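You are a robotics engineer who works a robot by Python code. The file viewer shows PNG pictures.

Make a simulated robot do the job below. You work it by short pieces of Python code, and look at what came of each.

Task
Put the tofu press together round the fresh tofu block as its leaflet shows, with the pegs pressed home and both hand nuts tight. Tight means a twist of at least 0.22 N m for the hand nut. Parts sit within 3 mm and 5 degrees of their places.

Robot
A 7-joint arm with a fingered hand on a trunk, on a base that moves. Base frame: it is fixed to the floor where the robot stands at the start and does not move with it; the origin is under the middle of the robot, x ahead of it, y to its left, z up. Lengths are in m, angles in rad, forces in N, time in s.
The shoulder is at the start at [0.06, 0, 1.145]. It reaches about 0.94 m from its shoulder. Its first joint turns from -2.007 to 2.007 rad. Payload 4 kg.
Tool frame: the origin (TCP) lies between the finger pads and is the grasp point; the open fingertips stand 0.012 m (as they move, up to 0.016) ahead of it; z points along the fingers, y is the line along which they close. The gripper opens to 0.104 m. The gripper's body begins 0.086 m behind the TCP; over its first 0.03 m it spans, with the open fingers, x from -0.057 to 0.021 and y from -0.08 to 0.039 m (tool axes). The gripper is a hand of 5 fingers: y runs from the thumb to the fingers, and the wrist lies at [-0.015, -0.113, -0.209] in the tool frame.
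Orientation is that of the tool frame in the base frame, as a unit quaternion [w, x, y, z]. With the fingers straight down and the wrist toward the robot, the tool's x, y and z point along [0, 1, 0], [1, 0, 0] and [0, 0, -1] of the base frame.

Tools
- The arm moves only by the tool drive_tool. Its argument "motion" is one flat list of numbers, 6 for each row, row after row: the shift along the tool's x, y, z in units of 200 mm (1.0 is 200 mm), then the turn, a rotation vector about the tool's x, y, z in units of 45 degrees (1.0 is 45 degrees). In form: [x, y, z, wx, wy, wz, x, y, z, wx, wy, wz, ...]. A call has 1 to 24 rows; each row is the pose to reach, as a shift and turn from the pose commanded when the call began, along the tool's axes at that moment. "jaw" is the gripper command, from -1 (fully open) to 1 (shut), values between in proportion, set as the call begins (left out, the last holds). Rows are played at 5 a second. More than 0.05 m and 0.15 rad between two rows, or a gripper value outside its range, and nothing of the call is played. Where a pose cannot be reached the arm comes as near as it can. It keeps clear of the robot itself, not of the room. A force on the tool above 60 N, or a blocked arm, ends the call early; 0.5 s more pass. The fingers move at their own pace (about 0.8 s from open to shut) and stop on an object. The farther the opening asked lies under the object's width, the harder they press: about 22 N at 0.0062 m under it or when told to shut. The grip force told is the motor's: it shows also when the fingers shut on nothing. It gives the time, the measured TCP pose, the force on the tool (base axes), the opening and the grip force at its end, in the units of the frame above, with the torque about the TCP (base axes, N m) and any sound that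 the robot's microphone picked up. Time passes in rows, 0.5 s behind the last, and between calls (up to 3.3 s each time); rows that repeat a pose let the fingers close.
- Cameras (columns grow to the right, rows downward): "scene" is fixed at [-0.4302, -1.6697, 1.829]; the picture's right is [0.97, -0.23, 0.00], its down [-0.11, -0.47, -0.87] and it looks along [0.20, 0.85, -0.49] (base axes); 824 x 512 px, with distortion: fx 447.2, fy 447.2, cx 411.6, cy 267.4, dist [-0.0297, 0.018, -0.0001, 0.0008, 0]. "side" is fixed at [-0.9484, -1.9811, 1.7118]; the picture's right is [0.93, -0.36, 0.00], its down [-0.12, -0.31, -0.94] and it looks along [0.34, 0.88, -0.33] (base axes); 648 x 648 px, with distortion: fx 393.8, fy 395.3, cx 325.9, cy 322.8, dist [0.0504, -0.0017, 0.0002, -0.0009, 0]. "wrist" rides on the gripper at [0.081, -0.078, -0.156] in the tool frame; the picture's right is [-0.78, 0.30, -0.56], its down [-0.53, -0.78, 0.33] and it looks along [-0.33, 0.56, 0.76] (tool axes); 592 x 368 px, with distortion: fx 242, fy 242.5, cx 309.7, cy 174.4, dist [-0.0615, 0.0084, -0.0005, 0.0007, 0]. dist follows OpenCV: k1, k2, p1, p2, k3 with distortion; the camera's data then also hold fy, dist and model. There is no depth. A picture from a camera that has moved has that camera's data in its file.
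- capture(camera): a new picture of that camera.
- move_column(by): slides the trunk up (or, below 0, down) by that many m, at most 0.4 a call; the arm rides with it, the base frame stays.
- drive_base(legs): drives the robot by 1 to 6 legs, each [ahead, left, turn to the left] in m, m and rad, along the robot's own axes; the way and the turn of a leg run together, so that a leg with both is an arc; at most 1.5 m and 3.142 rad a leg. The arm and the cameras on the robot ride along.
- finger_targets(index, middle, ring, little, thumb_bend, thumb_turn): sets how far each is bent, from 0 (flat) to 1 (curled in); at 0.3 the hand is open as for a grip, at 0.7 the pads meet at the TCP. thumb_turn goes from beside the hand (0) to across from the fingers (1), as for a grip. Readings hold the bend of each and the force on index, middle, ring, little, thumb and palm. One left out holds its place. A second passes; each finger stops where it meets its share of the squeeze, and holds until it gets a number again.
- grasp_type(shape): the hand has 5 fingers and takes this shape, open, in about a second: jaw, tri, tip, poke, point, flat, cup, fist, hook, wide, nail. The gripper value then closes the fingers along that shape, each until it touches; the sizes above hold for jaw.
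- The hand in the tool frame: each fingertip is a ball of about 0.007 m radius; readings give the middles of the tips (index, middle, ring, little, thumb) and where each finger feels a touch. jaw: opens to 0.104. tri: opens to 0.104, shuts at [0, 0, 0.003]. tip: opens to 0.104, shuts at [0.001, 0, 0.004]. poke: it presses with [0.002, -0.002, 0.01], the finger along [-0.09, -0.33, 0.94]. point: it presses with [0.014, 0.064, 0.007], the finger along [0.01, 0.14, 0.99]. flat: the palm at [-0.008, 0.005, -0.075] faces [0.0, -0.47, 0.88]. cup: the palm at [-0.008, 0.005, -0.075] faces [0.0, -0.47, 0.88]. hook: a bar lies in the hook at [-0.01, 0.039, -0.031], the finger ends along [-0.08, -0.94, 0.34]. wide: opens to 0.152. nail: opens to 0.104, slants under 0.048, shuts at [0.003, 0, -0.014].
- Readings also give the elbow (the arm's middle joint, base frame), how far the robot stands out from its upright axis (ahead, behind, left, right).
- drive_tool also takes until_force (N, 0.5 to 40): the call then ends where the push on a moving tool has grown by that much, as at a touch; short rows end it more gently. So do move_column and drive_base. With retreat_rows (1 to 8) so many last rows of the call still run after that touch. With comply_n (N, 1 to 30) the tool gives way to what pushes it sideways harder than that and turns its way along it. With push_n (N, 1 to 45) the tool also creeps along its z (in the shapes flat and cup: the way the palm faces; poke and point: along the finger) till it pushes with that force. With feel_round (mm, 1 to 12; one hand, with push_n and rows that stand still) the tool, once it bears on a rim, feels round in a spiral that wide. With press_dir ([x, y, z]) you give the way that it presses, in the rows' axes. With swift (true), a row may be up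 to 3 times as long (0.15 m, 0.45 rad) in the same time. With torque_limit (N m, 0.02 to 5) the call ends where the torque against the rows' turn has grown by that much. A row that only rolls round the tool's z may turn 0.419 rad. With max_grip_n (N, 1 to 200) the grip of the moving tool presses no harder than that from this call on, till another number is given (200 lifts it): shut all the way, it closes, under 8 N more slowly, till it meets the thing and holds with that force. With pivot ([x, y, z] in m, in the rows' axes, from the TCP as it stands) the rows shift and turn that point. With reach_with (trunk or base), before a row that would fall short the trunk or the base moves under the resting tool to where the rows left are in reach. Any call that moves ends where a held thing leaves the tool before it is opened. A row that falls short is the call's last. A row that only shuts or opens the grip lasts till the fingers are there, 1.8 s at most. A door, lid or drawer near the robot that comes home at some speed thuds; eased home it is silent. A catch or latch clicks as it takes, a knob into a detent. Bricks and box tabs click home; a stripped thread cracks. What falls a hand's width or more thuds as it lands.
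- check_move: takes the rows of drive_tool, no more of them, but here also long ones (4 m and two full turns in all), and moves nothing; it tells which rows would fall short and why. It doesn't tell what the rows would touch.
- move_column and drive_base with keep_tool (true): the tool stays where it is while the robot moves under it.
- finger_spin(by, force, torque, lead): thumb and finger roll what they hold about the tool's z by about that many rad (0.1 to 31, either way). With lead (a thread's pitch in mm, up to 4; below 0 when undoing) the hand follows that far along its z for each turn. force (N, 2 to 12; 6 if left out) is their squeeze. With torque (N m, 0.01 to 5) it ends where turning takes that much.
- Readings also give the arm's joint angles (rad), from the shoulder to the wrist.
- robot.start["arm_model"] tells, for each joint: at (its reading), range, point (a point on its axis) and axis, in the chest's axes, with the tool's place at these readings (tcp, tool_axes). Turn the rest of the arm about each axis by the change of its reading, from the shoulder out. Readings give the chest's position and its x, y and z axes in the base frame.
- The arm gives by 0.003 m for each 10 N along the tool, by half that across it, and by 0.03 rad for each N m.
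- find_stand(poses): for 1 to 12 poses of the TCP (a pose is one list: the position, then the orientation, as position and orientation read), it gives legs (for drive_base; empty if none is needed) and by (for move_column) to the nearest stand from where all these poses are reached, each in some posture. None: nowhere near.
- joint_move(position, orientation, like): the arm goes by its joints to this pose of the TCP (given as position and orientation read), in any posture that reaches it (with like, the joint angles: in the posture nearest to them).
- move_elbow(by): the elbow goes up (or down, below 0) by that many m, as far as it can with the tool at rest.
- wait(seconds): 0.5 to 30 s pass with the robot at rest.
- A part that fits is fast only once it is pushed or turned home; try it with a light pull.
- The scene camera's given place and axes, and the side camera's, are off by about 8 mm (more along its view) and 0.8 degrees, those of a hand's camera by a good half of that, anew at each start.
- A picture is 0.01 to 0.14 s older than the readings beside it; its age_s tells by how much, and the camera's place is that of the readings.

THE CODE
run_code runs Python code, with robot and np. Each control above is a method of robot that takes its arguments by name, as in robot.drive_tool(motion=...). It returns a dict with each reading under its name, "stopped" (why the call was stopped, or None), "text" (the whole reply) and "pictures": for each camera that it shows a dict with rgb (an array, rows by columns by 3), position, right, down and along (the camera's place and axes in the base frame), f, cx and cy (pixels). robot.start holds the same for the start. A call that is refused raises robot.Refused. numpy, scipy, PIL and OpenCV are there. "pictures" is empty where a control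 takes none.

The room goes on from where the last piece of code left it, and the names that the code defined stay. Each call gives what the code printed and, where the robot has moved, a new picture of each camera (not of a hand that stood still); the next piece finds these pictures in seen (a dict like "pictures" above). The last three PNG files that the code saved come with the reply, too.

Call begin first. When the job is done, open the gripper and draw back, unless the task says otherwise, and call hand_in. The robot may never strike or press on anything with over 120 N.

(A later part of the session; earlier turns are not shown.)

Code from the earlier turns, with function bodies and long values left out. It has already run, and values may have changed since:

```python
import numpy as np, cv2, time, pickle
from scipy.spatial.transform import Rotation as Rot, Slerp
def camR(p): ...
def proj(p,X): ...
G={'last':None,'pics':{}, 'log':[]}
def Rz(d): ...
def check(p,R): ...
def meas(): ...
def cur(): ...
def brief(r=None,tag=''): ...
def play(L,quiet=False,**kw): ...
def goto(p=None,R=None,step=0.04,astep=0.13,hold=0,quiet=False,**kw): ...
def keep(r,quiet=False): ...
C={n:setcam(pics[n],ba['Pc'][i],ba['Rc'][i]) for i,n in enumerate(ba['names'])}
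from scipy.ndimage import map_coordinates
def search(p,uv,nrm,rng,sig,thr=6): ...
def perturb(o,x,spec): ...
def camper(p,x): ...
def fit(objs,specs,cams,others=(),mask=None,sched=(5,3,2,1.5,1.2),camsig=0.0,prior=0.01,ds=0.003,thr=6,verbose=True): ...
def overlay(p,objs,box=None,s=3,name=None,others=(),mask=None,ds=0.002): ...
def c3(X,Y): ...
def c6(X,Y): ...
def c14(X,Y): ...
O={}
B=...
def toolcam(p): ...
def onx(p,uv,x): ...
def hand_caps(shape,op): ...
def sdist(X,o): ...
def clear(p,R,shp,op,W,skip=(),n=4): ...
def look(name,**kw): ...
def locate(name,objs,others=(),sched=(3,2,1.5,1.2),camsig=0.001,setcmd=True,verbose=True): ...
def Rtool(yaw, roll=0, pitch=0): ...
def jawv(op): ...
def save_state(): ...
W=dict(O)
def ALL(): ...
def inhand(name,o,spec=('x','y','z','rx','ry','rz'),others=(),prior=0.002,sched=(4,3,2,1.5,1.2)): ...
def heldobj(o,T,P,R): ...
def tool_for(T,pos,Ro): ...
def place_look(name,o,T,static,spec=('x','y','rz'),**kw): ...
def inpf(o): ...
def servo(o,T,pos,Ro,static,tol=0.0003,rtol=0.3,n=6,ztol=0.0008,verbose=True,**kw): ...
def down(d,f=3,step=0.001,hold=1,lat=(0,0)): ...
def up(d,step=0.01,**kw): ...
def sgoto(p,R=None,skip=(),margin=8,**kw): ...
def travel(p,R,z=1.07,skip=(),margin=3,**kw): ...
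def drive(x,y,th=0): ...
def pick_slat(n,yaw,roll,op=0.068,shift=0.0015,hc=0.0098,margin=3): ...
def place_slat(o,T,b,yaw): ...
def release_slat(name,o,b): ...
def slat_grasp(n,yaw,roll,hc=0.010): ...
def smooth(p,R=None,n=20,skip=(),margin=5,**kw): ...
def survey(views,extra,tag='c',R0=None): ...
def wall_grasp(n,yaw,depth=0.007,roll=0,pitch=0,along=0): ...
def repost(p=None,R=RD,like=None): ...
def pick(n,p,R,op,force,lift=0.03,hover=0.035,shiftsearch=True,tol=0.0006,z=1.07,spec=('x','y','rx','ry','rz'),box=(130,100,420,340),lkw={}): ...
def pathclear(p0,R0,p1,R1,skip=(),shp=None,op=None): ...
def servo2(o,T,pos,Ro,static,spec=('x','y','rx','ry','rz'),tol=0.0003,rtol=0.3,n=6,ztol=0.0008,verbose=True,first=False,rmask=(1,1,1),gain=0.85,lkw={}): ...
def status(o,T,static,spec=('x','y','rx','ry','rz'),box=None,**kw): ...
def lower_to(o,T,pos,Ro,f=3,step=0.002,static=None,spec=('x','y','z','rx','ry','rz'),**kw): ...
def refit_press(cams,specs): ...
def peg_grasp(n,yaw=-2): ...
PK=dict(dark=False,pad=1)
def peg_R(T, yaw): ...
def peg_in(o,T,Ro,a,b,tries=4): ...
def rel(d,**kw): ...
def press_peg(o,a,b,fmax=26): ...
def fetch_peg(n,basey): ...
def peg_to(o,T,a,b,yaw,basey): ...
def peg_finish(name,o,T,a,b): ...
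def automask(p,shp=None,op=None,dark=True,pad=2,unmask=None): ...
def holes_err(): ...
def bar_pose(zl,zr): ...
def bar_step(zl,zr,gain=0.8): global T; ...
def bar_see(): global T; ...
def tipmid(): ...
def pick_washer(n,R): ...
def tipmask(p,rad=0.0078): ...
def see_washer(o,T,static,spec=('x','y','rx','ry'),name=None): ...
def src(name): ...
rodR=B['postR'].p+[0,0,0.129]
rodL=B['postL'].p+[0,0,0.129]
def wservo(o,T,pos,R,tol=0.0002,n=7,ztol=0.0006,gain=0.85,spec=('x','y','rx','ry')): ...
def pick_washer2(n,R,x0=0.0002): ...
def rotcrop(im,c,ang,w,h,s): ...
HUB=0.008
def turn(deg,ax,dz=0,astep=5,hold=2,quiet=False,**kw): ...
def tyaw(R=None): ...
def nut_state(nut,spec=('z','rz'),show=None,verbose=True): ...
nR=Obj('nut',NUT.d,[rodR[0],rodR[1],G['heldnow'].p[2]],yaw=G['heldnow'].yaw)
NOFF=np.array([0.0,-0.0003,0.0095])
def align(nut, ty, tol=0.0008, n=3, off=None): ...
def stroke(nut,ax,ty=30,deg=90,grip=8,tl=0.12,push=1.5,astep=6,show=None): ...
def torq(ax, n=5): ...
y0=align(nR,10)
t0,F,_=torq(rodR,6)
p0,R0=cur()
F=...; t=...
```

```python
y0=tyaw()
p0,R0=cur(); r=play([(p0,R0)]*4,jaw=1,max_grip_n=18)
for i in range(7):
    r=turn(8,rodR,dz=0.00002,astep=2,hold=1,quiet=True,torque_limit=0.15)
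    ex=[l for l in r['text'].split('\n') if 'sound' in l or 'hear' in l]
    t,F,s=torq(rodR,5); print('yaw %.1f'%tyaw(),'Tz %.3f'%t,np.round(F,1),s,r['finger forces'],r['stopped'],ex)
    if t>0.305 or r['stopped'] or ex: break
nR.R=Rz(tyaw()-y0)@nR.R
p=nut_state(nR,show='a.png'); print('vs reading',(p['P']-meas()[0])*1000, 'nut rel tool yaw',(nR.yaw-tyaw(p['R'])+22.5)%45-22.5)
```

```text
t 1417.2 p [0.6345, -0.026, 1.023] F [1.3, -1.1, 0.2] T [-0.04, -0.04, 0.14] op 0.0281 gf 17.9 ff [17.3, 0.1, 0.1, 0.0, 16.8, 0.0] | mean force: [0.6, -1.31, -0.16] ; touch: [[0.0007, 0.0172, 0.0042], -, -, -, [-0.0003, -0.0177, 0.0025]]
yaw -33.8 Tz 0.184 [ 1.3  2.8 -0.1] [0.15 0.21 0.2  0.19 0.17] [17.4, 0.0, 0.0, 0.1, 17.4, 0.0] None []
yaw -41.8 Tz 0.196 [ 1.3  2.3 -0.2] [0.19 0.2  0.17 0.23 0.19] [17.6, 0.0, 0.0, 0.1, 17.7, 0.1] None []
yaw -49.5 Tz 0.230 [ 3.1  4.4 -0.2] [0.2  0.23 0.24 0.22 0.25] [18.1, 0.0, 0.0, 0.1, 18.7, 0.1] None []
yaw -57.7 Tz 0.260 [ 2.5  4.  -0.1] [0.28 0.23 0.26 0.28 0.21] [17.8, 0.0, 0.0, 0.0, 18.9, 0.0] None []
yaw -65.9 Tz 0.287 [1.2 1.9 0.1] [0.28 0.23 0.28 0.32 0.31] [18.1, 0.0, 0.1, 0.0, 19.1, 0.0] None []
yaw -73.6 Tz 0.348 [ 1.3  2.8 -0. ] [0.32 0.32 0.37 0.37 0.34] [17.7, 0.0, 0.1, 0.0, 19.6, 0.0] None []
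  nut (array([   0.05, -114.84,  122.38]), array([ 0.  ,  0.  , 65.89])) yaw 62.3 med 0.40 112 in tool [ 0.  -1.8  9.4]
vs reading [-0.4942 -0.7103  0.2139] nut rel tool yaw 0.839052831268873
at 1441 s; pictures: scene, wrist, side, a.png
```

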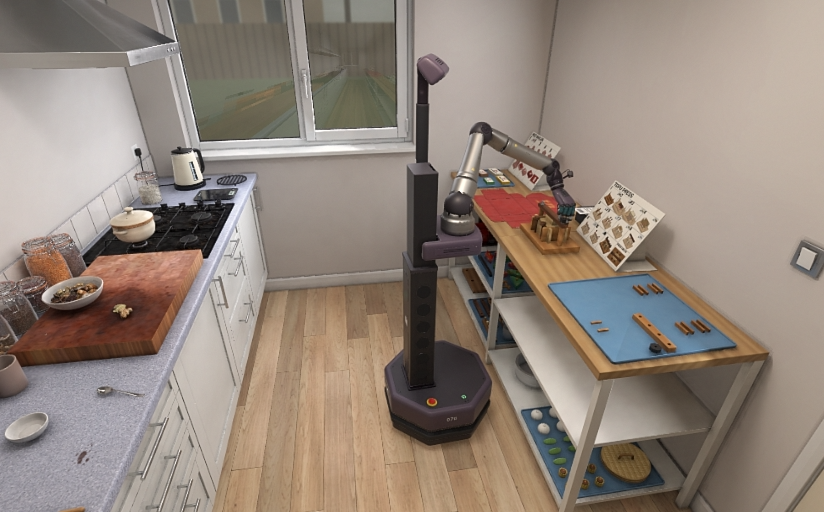

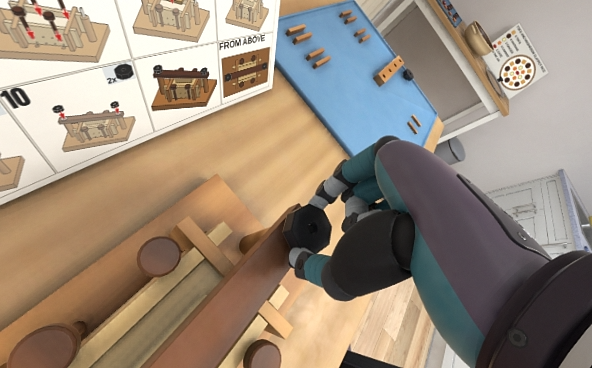

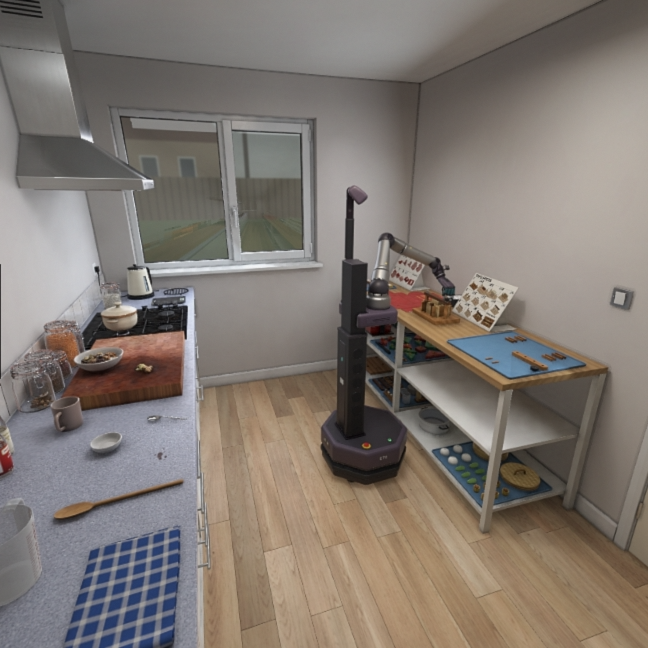

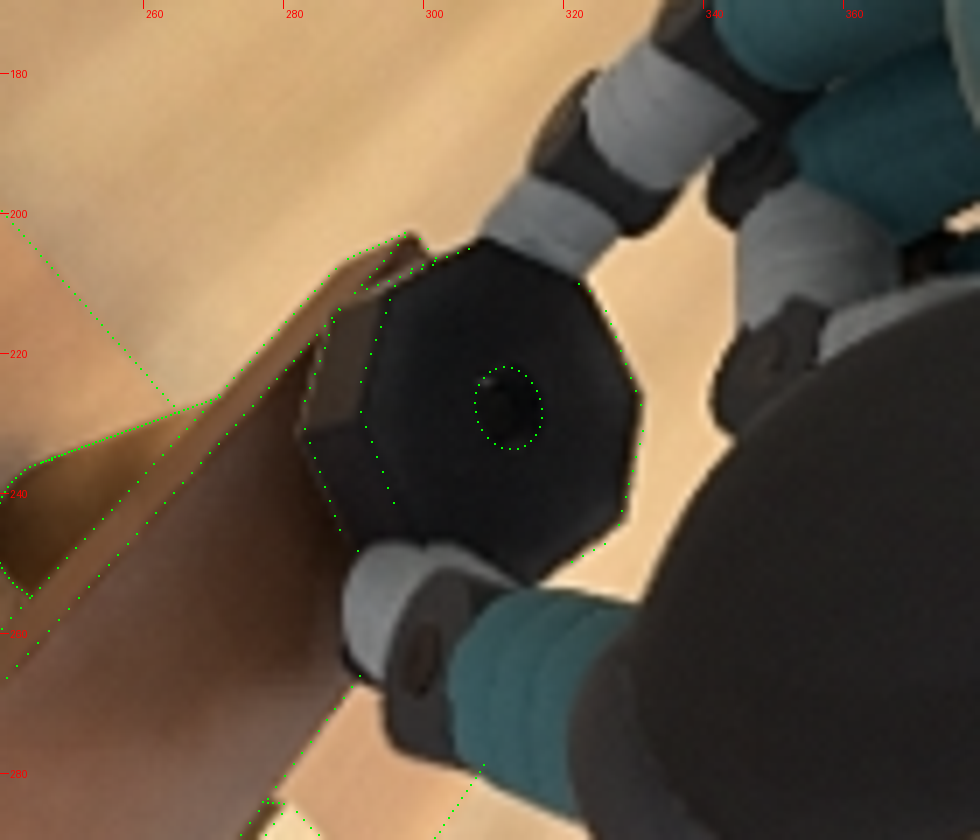

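```python
t,F,s=torq(rodR,6); print('Tz',t,s)
p0,R0=cur(); r=play([(p0,R0)]*5,jaw=jawv(0.05))
nut_state(nR); nut_state(nR)
t,F,s=torq(rodR,5); print('free Tz',t,s)
p0,R0=cur(); r=goto(p0+[0,0,0.04],R0,step=0.008,hold=1,until_force=4)
nut_state(nR,show='a.png'); print(nR)
B['nR']=W['nR']=nR; save_state()
```

```text
Tz 0.33544679149093154 [0.36 0.34 0.28 0.34 0.34 0.33]
 t 1445.5 p [0.634, -0.0282, 1.0233] F [-0.2, -0.6, -0.4] T [0.02, -0.02, -0.01] op 0.0508 gf 0.1 ff [0.1, 0.1, 0.0, 0.0, 0.1, 0.0] | mean force: [0.32, 0.8, -0.04]
  nut (array([   0.05, -114.84,  122.33]), array([ 0.  ,  0.  , 66.31])) yaw 62.7 med 0.44 153 in tool [ 0.4 -2.3  9.9]
  nut (array([   0.05, -114.84,  122.37]), array([ 0.  ,  0.  , 66.68])) yaw 63.1 med 0.39 151 in tool [ 0.4 -2.3  9.8]
free Tz -0.003837410631301282 [-0.01 -0.02  0.02 -0.01  0.  ]
 t 1450.2 p [0.6336, -0.029, 1.0642] F [-0.1, -0.3, 0.7] T [0.02, 0.04, -0.05] op 0.0508 gf 0.1 ff [0.1, 0.0, 0.0, 0.0, 0.1, 0.0] | 
  nut (array([   0.05, -114.84,  122.59]), array([ 0.  ,  0.  , 67.19])) yaw 63.6 med 0.38 163 in tool [ 0.6 -2.4 49.6]
nut d=[35.2 12.2  8.8] p=[ 634.3  -27.1 1014. ] yaw=63.57 tilt=0.00
at 1450 s; pictures: scene, wrist, side, a.png
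```

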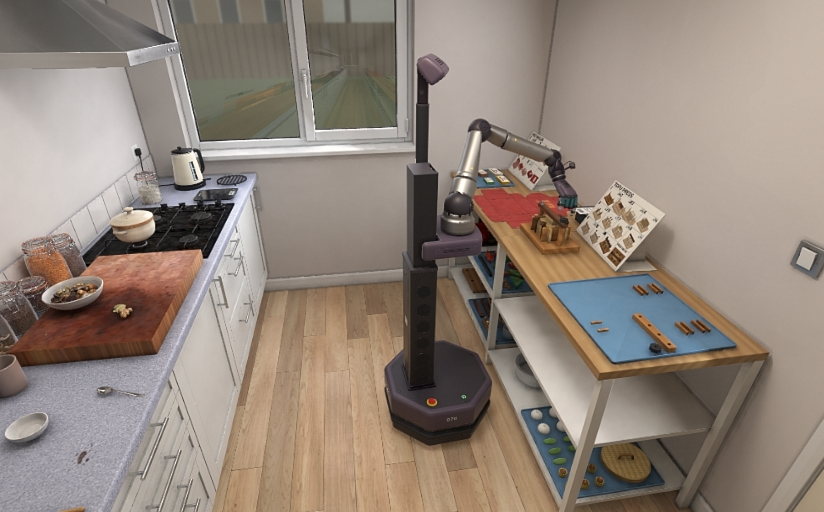

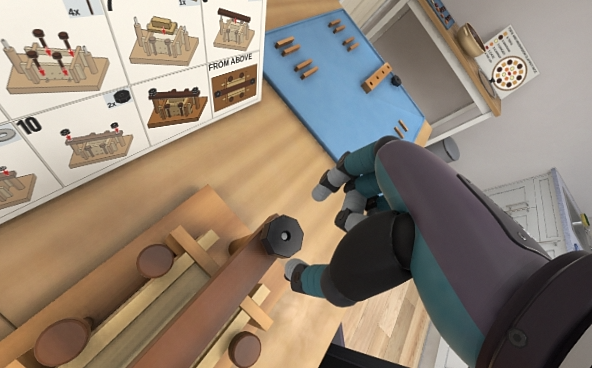

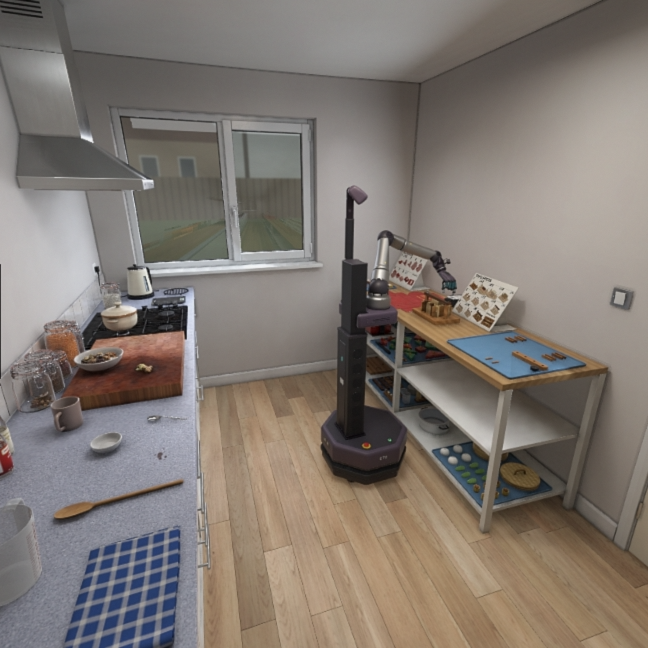

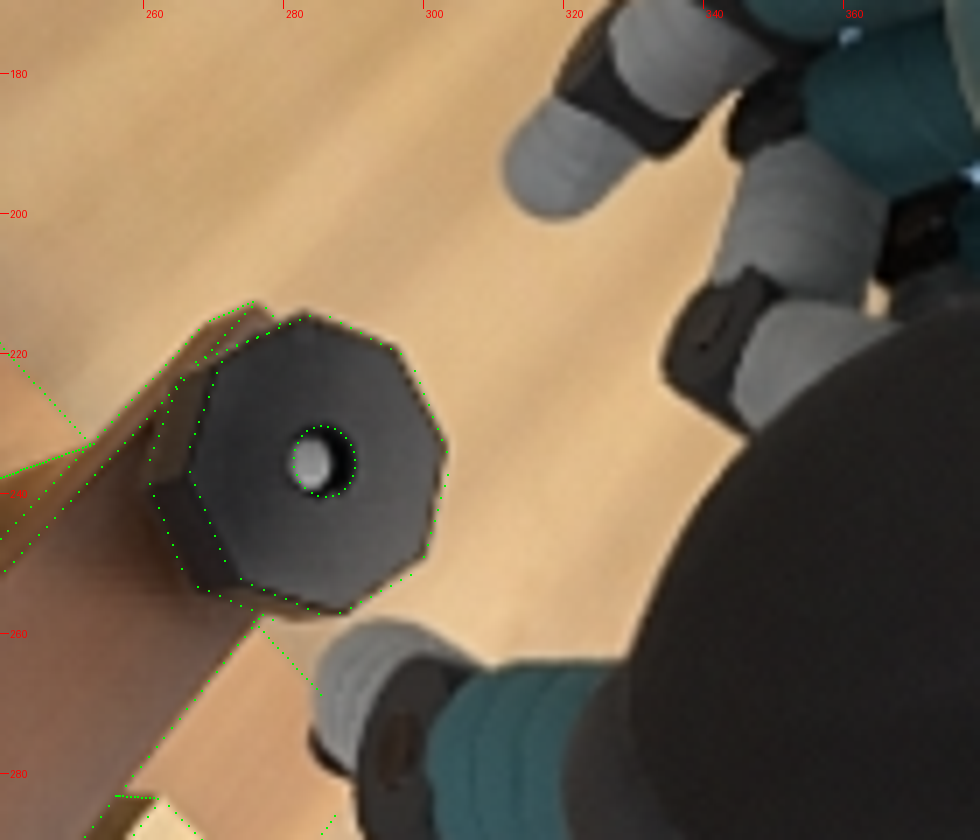

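```python
p0,R0=cur()
sgoto([p0[0],p0[1],1.11],R0,quiet=True,margin=3)
sgoto([0.55,-0.20,1.11],Rtool(-44),quiet=True)
drive(0.062,-0.50)
o=W['n2']; R=Rtool(o.yaw-45)
travel(o.p+[0,0,0.055],R)
q=look('n2a',**PK); q=locate('n2a',{'stand':O['stand']},others=[o])
R=Rtool(o.yaw-80)
sgoto(o.p+[0.0,0.0,0.05],R,hold=2,quiet=True)
q=look('n2b',**PK); q=locate('n2b',{'stand':O['stand']},others=[o])
cams={k:C[k] for k in('n2a','n2b')}
fit({'n2':o,'stand':O['stand']},{'n2':['x','y','rz']},cams,sched=(3,2,1.5,1.2),camsig=0.0005,ds=0.0015,thr=4)
overlay(cams['n2a'],[o,O['stand']],(200,130,400,320),5,'a.png'); overlay(cams['n2b'],[o,O['stand']],(200,130,400,320),5,'b.png')
```

```text
base [0.0607, -0.5042, -0.001] None
n2a loc [ 592.4 -747.7  929.6] vs reading [-0.5 -0.2  0.6] n 198 med 0.13 true-cmd [2.1 0.8 0.4] [ 2.2  3.9 -0.3]
n2b loc [ 589.6 -748.6  923.6] vs reading [-0.3  0.2  0.3] n 166 med 0.08 true-cmd [-0.7 -0.  -0.6] [ 4.1 -3.2 -3.9]
n2 nut d=[35.2 12.2  8.8] p=[ 590.8 -748.8  874.2] yaw=-0.47 tilt=0.00 n 237 med 0.18 sd [0.14 0.21 2.42]
at 1461 s; pictures: scene, wrist, side, a.png, b.png
```

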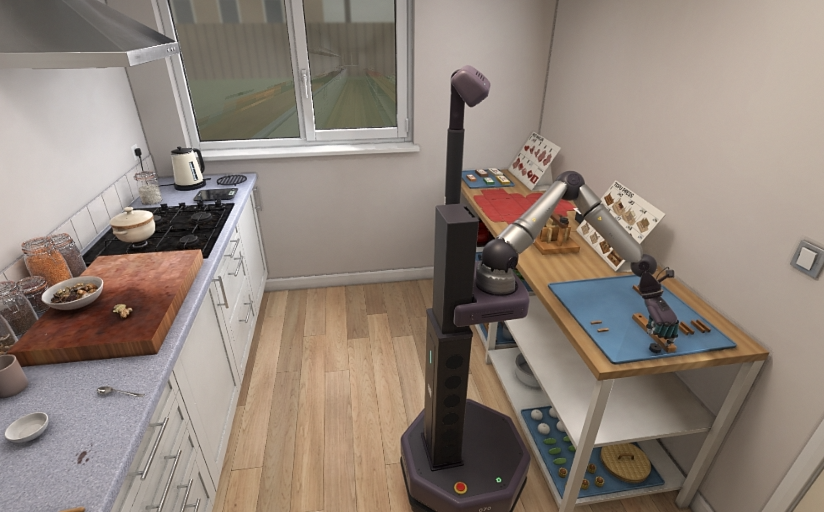

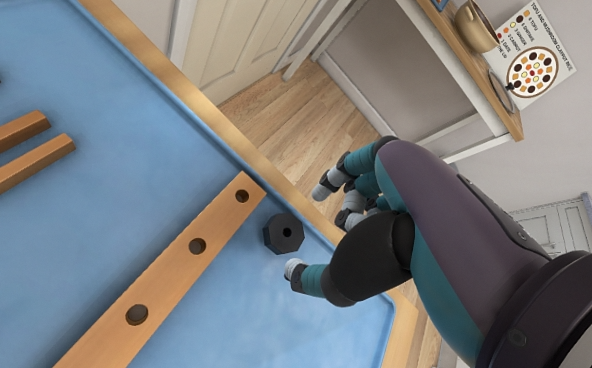

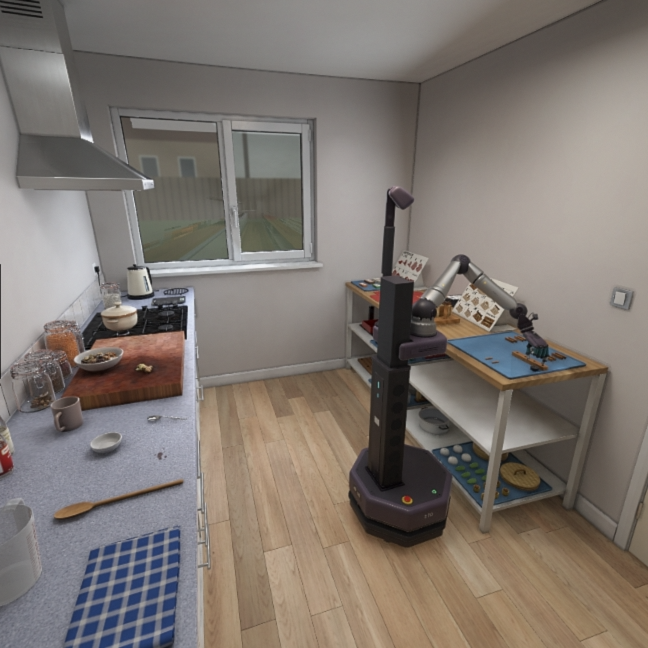

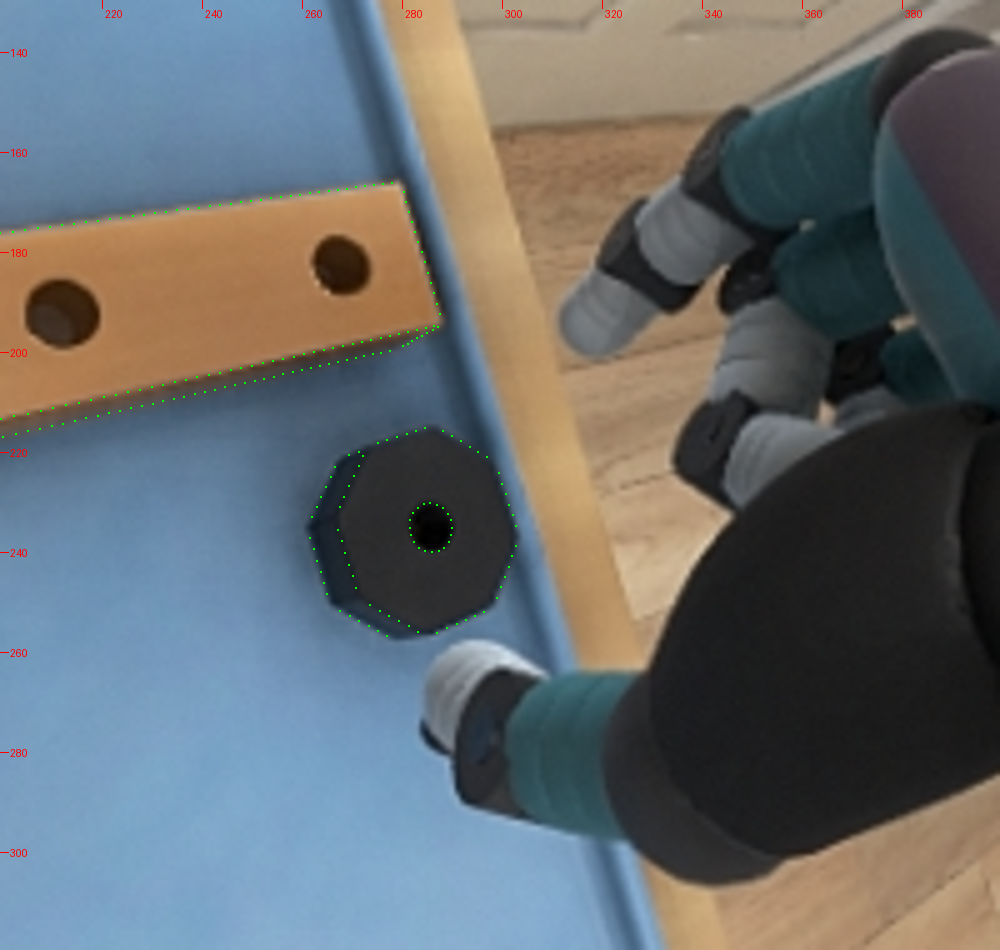

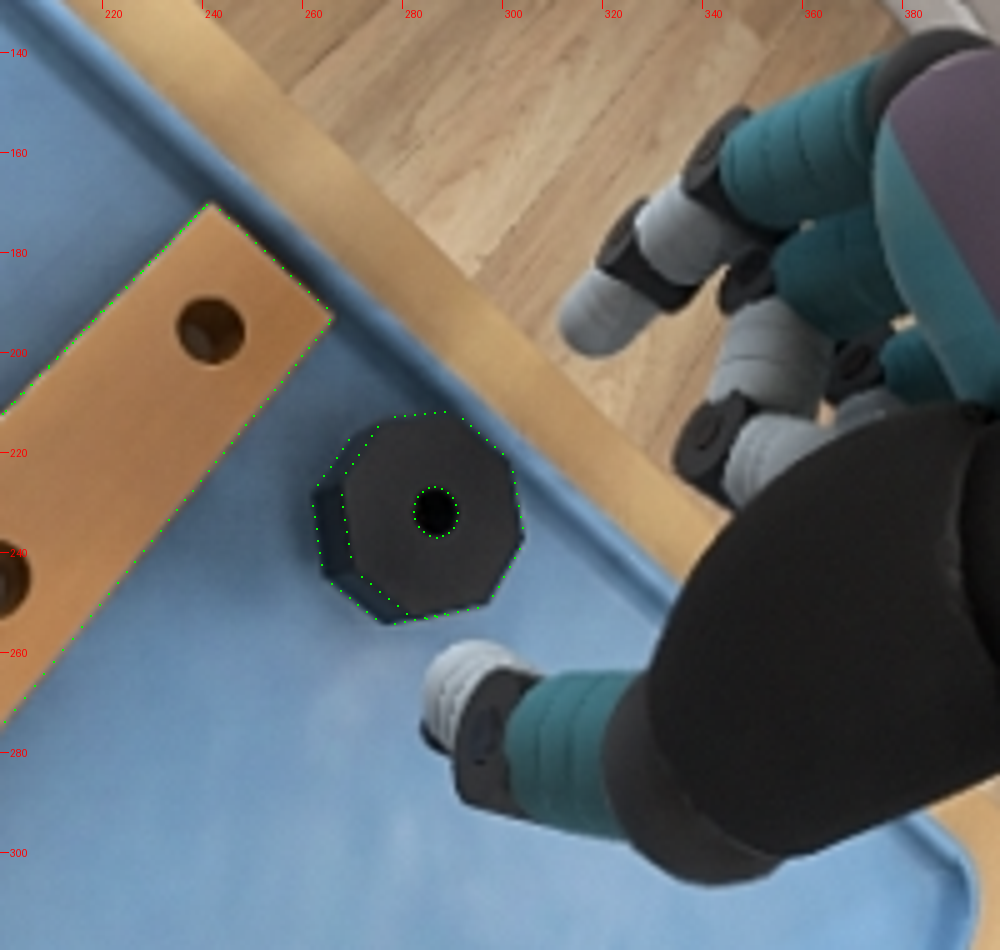

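```python
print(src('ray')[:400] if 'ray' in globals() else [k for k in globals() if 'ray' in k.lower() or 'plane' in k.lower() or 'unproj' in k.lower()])
def ray_(p,uv):
    from scipy.optimize import least_squares
    c=np.array(p['position']); Rc=camR(p)
    f=lambda x: proj(p,c+Rc@np.array([x[0],x[1],1.]))[0]-np.array(uv)
    x=least_squares(f,[(uv[0]-309)/242,(uv[1]-174)/242]).x; return c,Rc@np.array([x[0],x[1],1.])
def atz(p,uv,z):
    c,d=ray_(p,uv); return c+d*(z-c[2])/d[2]
# draw candidate rim lines on low view and top views
for nm in('n2b','n2a','ns','w2a'):
    print(nm,np.round(C[nm]['position'],3))
# profiles across the rim: sample colour along y at x=0.55 on plane z=0.8663
for nm in('n2b','n2a','w2a','ns','n1h'):
    p=C[nm]; ys=np.arange(-0.760,-0.81,-0.001); xs=0.70 if nm in('ns','w2a','n1h','n2a') else 0.68
    uv=proj(p,np.c_[0*ys+xs,ys,0*ys+0.8663]); g=p['rgb'].astype(float)
    v=np.stack([map_coordinates(g[...,c],[uv[:,1],uv[:,0]],order=1) for c in range(3)],1)
    dark=ys[np.argmin(v[:,2][:np.argmax(v[:,0]>v[:,2])] )] if (v[:,0]>v[:,2]).any() else None
    edge=ys[np.argmax(v[:,0]>v[:,2])]; c=np.array(p['position'])
    print(nm,'dark',dark,'silhouette',edge,'slope dy/dz',(edge-c[1])/(0.8663-c[2]))
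```

```text
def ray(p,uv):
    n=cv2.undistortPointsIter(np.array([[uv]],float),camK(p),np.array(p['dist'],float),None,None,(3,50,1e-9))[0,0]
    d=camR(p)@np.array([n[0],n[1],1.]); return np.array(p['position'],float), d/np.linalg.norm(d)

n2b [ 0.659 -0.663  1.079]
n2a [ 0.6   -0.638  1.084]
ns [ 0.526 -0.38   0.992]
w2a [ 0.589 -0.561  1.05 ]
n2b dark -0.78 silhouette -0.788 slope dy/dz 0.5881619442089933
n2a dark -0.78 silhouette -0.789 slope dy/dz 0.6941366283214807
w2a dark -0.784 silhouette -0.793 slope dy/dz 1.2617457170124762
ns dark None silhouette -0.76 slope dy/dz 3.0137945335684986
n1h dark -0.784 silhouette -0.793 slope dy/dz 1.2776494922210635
at 1461 s; pictures: none, as the robot has not moved
```

```python
o=W['n2']; R=Rtool(o.yaw-45)
p=o.p+[0,0,0.0068]-R@np.array([0.0004,-0.0005,0.003])
print(clear(p,R,'tip',0.044,ALL(),skip=('n2',),n=3))
N2,T=pick('n2',p,R,0.044,8,lift=0.03,hover=0.03,z=0.92,box=(260,170,380,280),lkw=PK)
G['held']=(N2,T); print(G['last']['fingertips'])
overlay(C['n2_b'],[heldobj(N2,T,C['n2_b']['P'],C['n2_b']['R'])],(260,170,380,280),7,'a.png',mask=C['n2_b']['mask'],ds=0.0015)
```

```text
[(5.5, 'mat', [0, 29, 4]), (6.3, 'stand', [1, 36, -10]), (141.9, 'rack2', [6, 45, -33])]
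g loc [ 590.9 -750.4  914.3] vs reading [-0.1 -0.1  0.4] n 235 med 0.11 true-cmd [-0.  -0.9  0.3] [-5.7 -2.7  2.1]
  servo 0 v296 err mm [ 0.6  -1.42  1.11] deg [-0.33 -0.03  0.14] F [1.4, 0.3, 2.1]
  servo 3 v299 err mm [ 0.75 -0.43  1.66] deg [-0.01  0.01 -0.22] F [-0.8, -1.2, 7.9]
 t 1471.8 p [0.5898, -0.7472, 0.8814] F [0.9, 0.6, 0.5] T [-0.02, 0.01, 0.0] op 0.0278 gf 8.4 ff [8.4, 0.0, 0.0, 0.0, 8.3, 0.0] | mean force: [-0.17, -0.13, 1.06] ; touch: [[-0.0009, 0.0178, 0.0045], -, -, -, [-0.0004, -0.0181, 0.003]]
n2_a loc [ 590.1 -748.4  881.2] vs reading [-0.1 -0.   0.5] n 181 med 0.13 true-cmd [-1.6  1.5 -4.4] [ 9.5 10.3  2.2]
 t 1474.0 p [0.5886, -0.7464, 0.9104] F [-0.2, 0.2, -0.8] T [-0.01, 0.0, -0.04] op 0.0278 gf 8.0 ff [8.3, 0.1, 0.1, 0.0, 8.4, 0.1] | mean force: [-0.41, -0.02, -0.58] ; touch: [[0.0006, 0.0175, 0.0037], -, -, -, [0.0006, -0.0184, 0.0033]]
n2_b loc [ 589.4 -747.8  909.9] vs reading [ 0.6 -0.5  0.5] n 192 med 0.12 true-cmd [-0.6  0.6 -1.3] [0.8 0.1 0.2]
held nut d=[35.2 12.2  8.8] p=[ 588.6 -747.5  902.9] yaw=-0.53 tilt=0.02 n 87 med 0.10 sd [0.21 0.2  1.62 1.74 1.74]
T0 [0.2184 0.9425 7.0301] T [-0.4021 -0.6229  7.0533] [-0.0242 -0.0105  0.0688]
[[0.0, 0.0206, 0.0042], [-0.0078, -0.0029, -0.0578], [-0.0245, -0.0049, -0.0658], [-0.0368, -0.0042, -0.0709], [0.0002, -0.0238, 0.0032]]
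at 1474 s; pictures: scene, wrist, side, a.png
```

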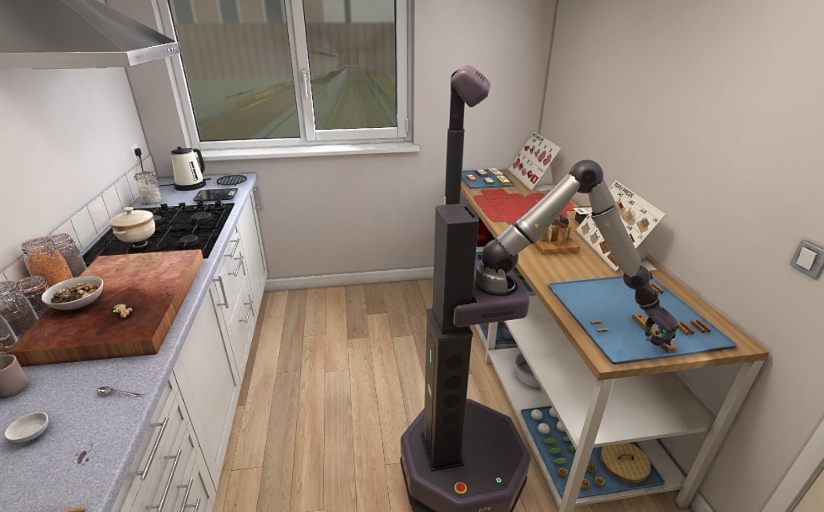

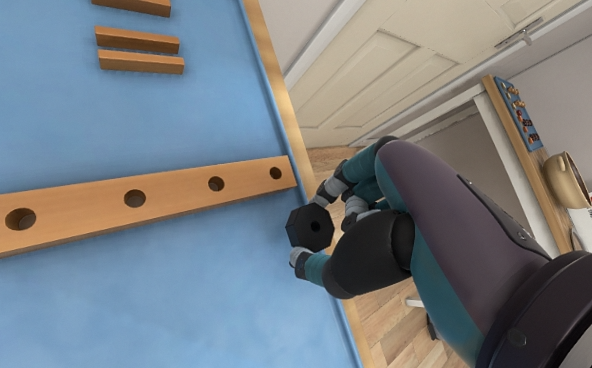

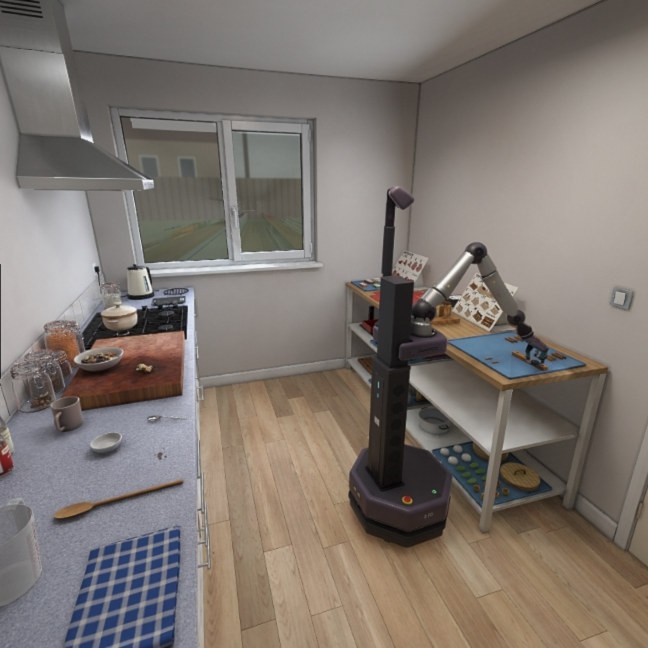

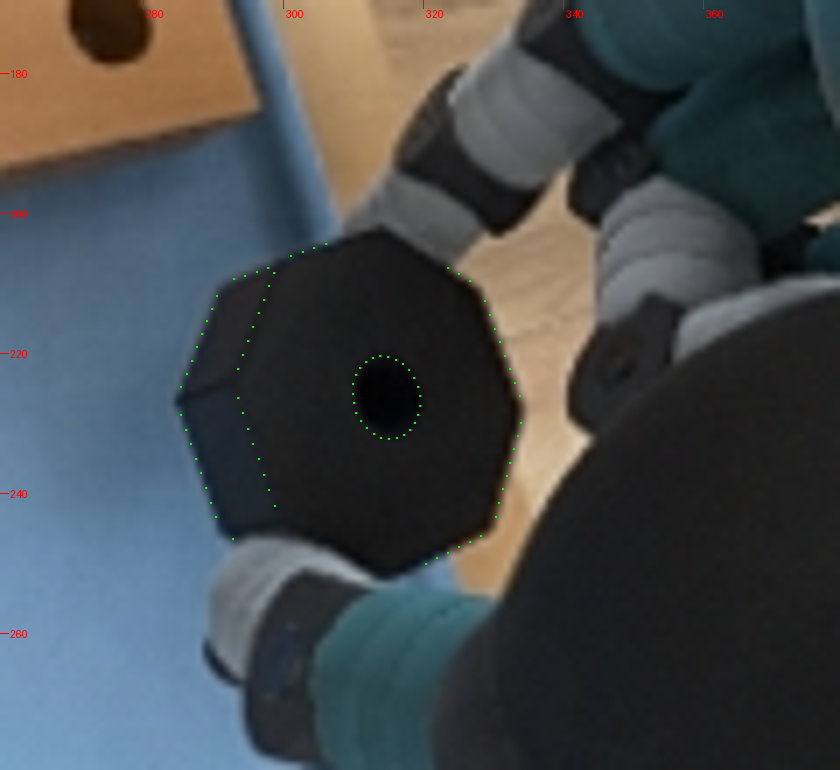

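```python
p0,R0=cur()
r=smooth([p0[0],p0[1],1.11],R0,n=14,margin=-1)
r=smooth([0.55,-0.52,1.11],Rtool(0),n=20)
drive(0.062,0.14); brief()
for yaw in(45,0,-60,-80):
    print(yaw,check(rodL+[0,0,0.005],Rtool(yaw))[:30].replace('\n',' | '),clear(rodL+[0,0,0.002],Rtool(yaw),'tip',0.05,ALL(),n=3))
R=Rtool(20)
Ro=Rz(np.degrees(np.arctan2((R@T[1])[1,0],(R@T[1])[0,0])))
tp,tR=tool_for(T,rodL+[0,0,HUB+0.02],Ro)
r=smooth([tp[0],tp[1],1.10],tR,n=16); r=smooth(tp,tR,n=8); r=goto(hold=2)
T=status(N2,T,B,**PK); print(G['last']['joint angles'])
q=C[G['vn']]; overlay(q,[G['heldnow']]+list(B.values()),(200,150,400,340),5,'a.png',mask=q['mask'],ds=0.0015)
```

```text
base [0.0563, 0.1385, 0.004] None
 t 1485.5 p [0.5498, 0.1284, 1.11] F [-0.3, -0.7, -0.4] T [0.02, -0.01, 0.01] op 0.0288 gf 8.0 ff [8.4, 0.0, 0.0, 0.0, 8.4, 0.0] | touch: [[-0.0004, 0.0159, 0.0039], -, -, -, [-0.0002, -0.0186, 0.0036]]
45 every row is in reach | fingerti [(8.9, 'bar', [0, 32, 4]), (20.6, 'postL', [0, 32, 4]), (50.5, 'wl2', [0, -33, 3])]
0 every row is in reach | fingerti [(14.9, 'bar', [0, 32, 4]), (20.6, 'postL', [0, 32, 4]), (53.7, 'wl2', [0, -33, 3])]
-60 every row is in reach | fingerti [(7.3, 'bar', [0, 32, 4]), (20.3, 'postL', [0, 32, 4]), (51.3, 'wl1', [0, 32, 4])]
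-80 every row is in reach | fingerti [(7.0, 'bar', [0, 32, 4]), (20.1, 'postL', [0, 32, 4]), (48.5, 'lid', [0, 32, 4])]
 t 1492.6 p [0.6484, 0.2019, 1.0558] F [0.0, -0.7, 0.1] T [-0.02, 0.0, 0.03] op 0.0267 gf 7.9 ff [8.2, 0.1, 0.0, 0.1, 8.3, 0.1] | mean force: [0.09, -0.12, -0.11] ; touch: [[0.0003, 0.017, 0.0043], -, -, -, [0.0004, -0.0188, 0.003]]
  held (array([ -2.01, 112.89, 156.32]), array([-0.05,  0.21, 68.55])) T [-0.2 -1.   7.1]
[-0.138, 0.417, -0.148, 1.756, 0.623, 0.438, -0.826]
at 1493 s; pictures: scene, wrist, side, a.png
```

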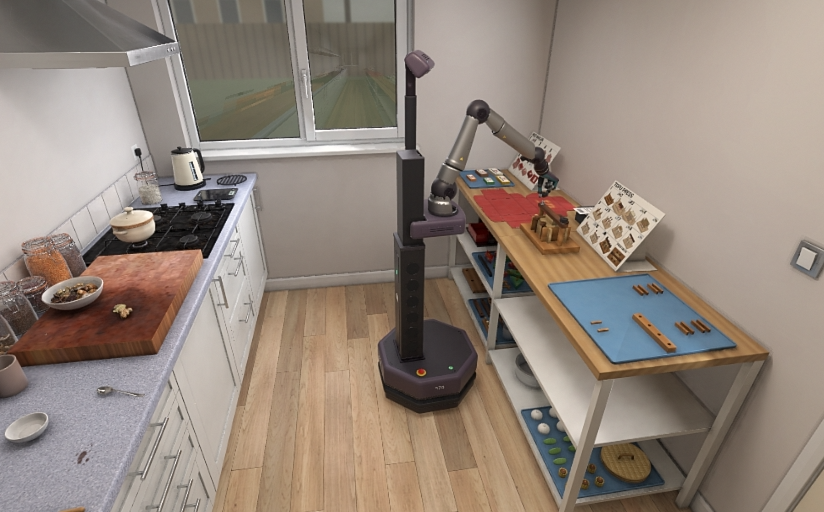

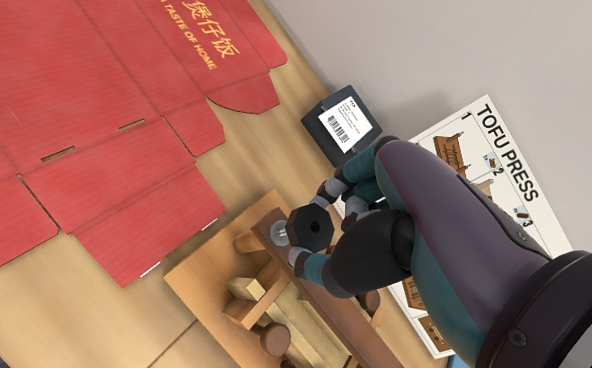

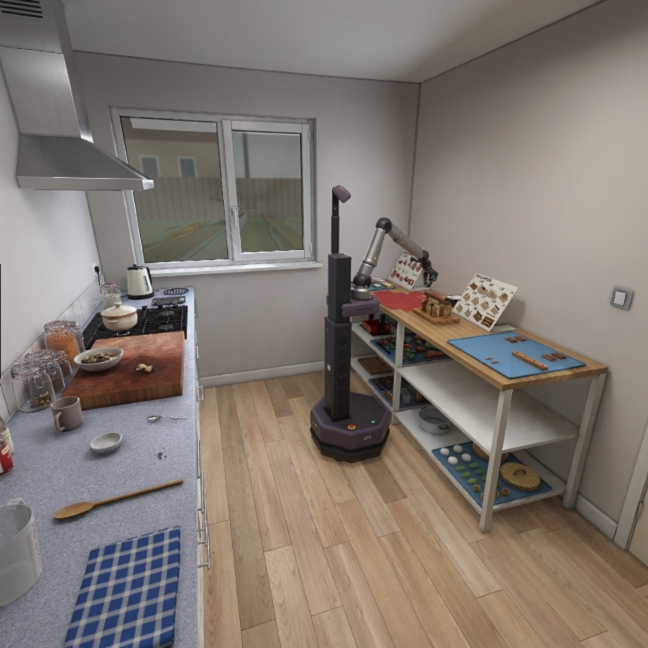

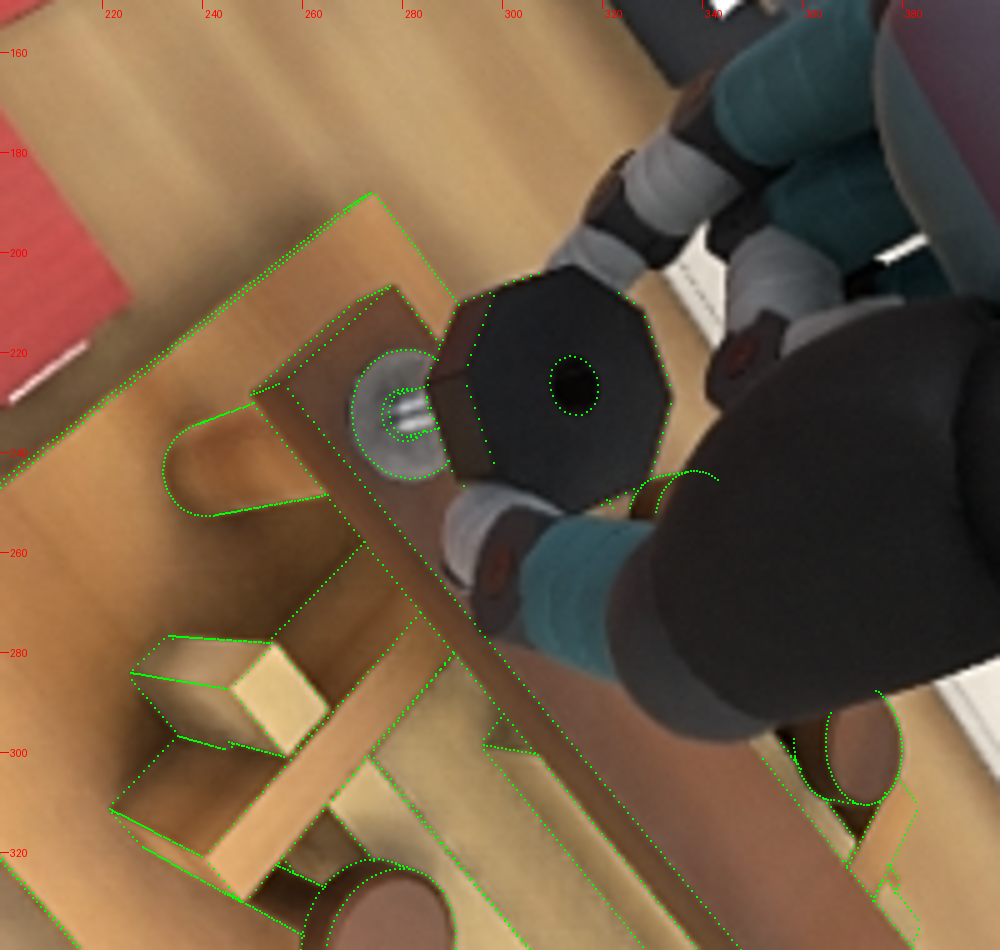

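```python
ok,T=servo2(N2,T,rodL+[0,0,HUB+0.002],Ro,B,first=True,tol=0.0003,rtol=0.5,rmask=(1,1,0),lkw=PK); print(ok)
if ok:
    r=down(0.018,f=3,step=0.0008,hold=2)
    r=keep(robot.wait(seconds=0.6))
    T1=status(N2,T,B,**PK)
q=C[G['vn']]; overlay(q,[G['heldnow']]+list(B.values()),(240,170,380,290),7,'a.png',mask=q['mask'],ds=0.0015)
```

```text
servo 0 v301 err mm [-0.65 -0.01 -0.89] deg [ 0.41  0.09 -0.  ] F [-0.1, -0.4, -0.2] T [-0.7 -0.8  7.1]
  servo 1 v302 err mm [ 0.52  0.6  -0.2 ] deg [ 0.52  0.33 -0.  ] F [-0.9, 0.4, -0.6] T [-0.7 -0.8  7.1]
  servo 2 v303 err mm [ 0.44 -0.86 -0.04] deg [-0.02  0.23 -0.  ] F [0.0, -0.1, -0.6] T [-0.9 -0.8  7.1]
  servo 3 v304 err mm [-0.09 -0.34  0.12] deg [-0.05  0.34  0.  ] F [0.4, 0.1, -0.7] T [-1.6 -0.7  7.1]
  servo 4 v305 err mm [-0.05 -0.1   0.38] deg [-0.05  0.18  0.  ] F [-0.3, -0.6, 0.1] T [-1.3 -0.6  7.1]
True
 t 1501.1 p [0.6502, 0.2036, 1.0252] F [0.4, -0.4, -0.4] T [0.01, -0.03, 0.0] op 0.0273 gf 7.8 ff [8.5, 0.0, 0.1, 0.1, 8.3, 0.1] | touch: [[-0.0003, 0.0169, 0.0037], -, -, -, [-0.0004, -0.0187, 0.0033]] ; stopped in row 19: the force on the tool changed by as much as was asked; the commanded pose now lies on the row's line, as far along as the tool got
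 t 1501.7 p [0.6502, 0.2036, 1.0253] F [1.6, -1.1, -0.6] T [0.05, -0.02, -0.01] op 0.0275 gf 7.8 ff [8.4, 0.0, 0.0, 0.1, 8.3, 0.0] | mean force: [0.61, -1.16, -0.55] ; touch: [[-0.0009, 0.0175, 0.0045], -, -, -, [-0.0015, -0.0183, 0.0028]]
  held (array([  0.49, 114.41, 126.04]), array([-0.1 ,  0.02, 69.11])) T [-1.2 -0.9  7.1]
at 1502 s; pictures: scene, wrist, side, a.png
```

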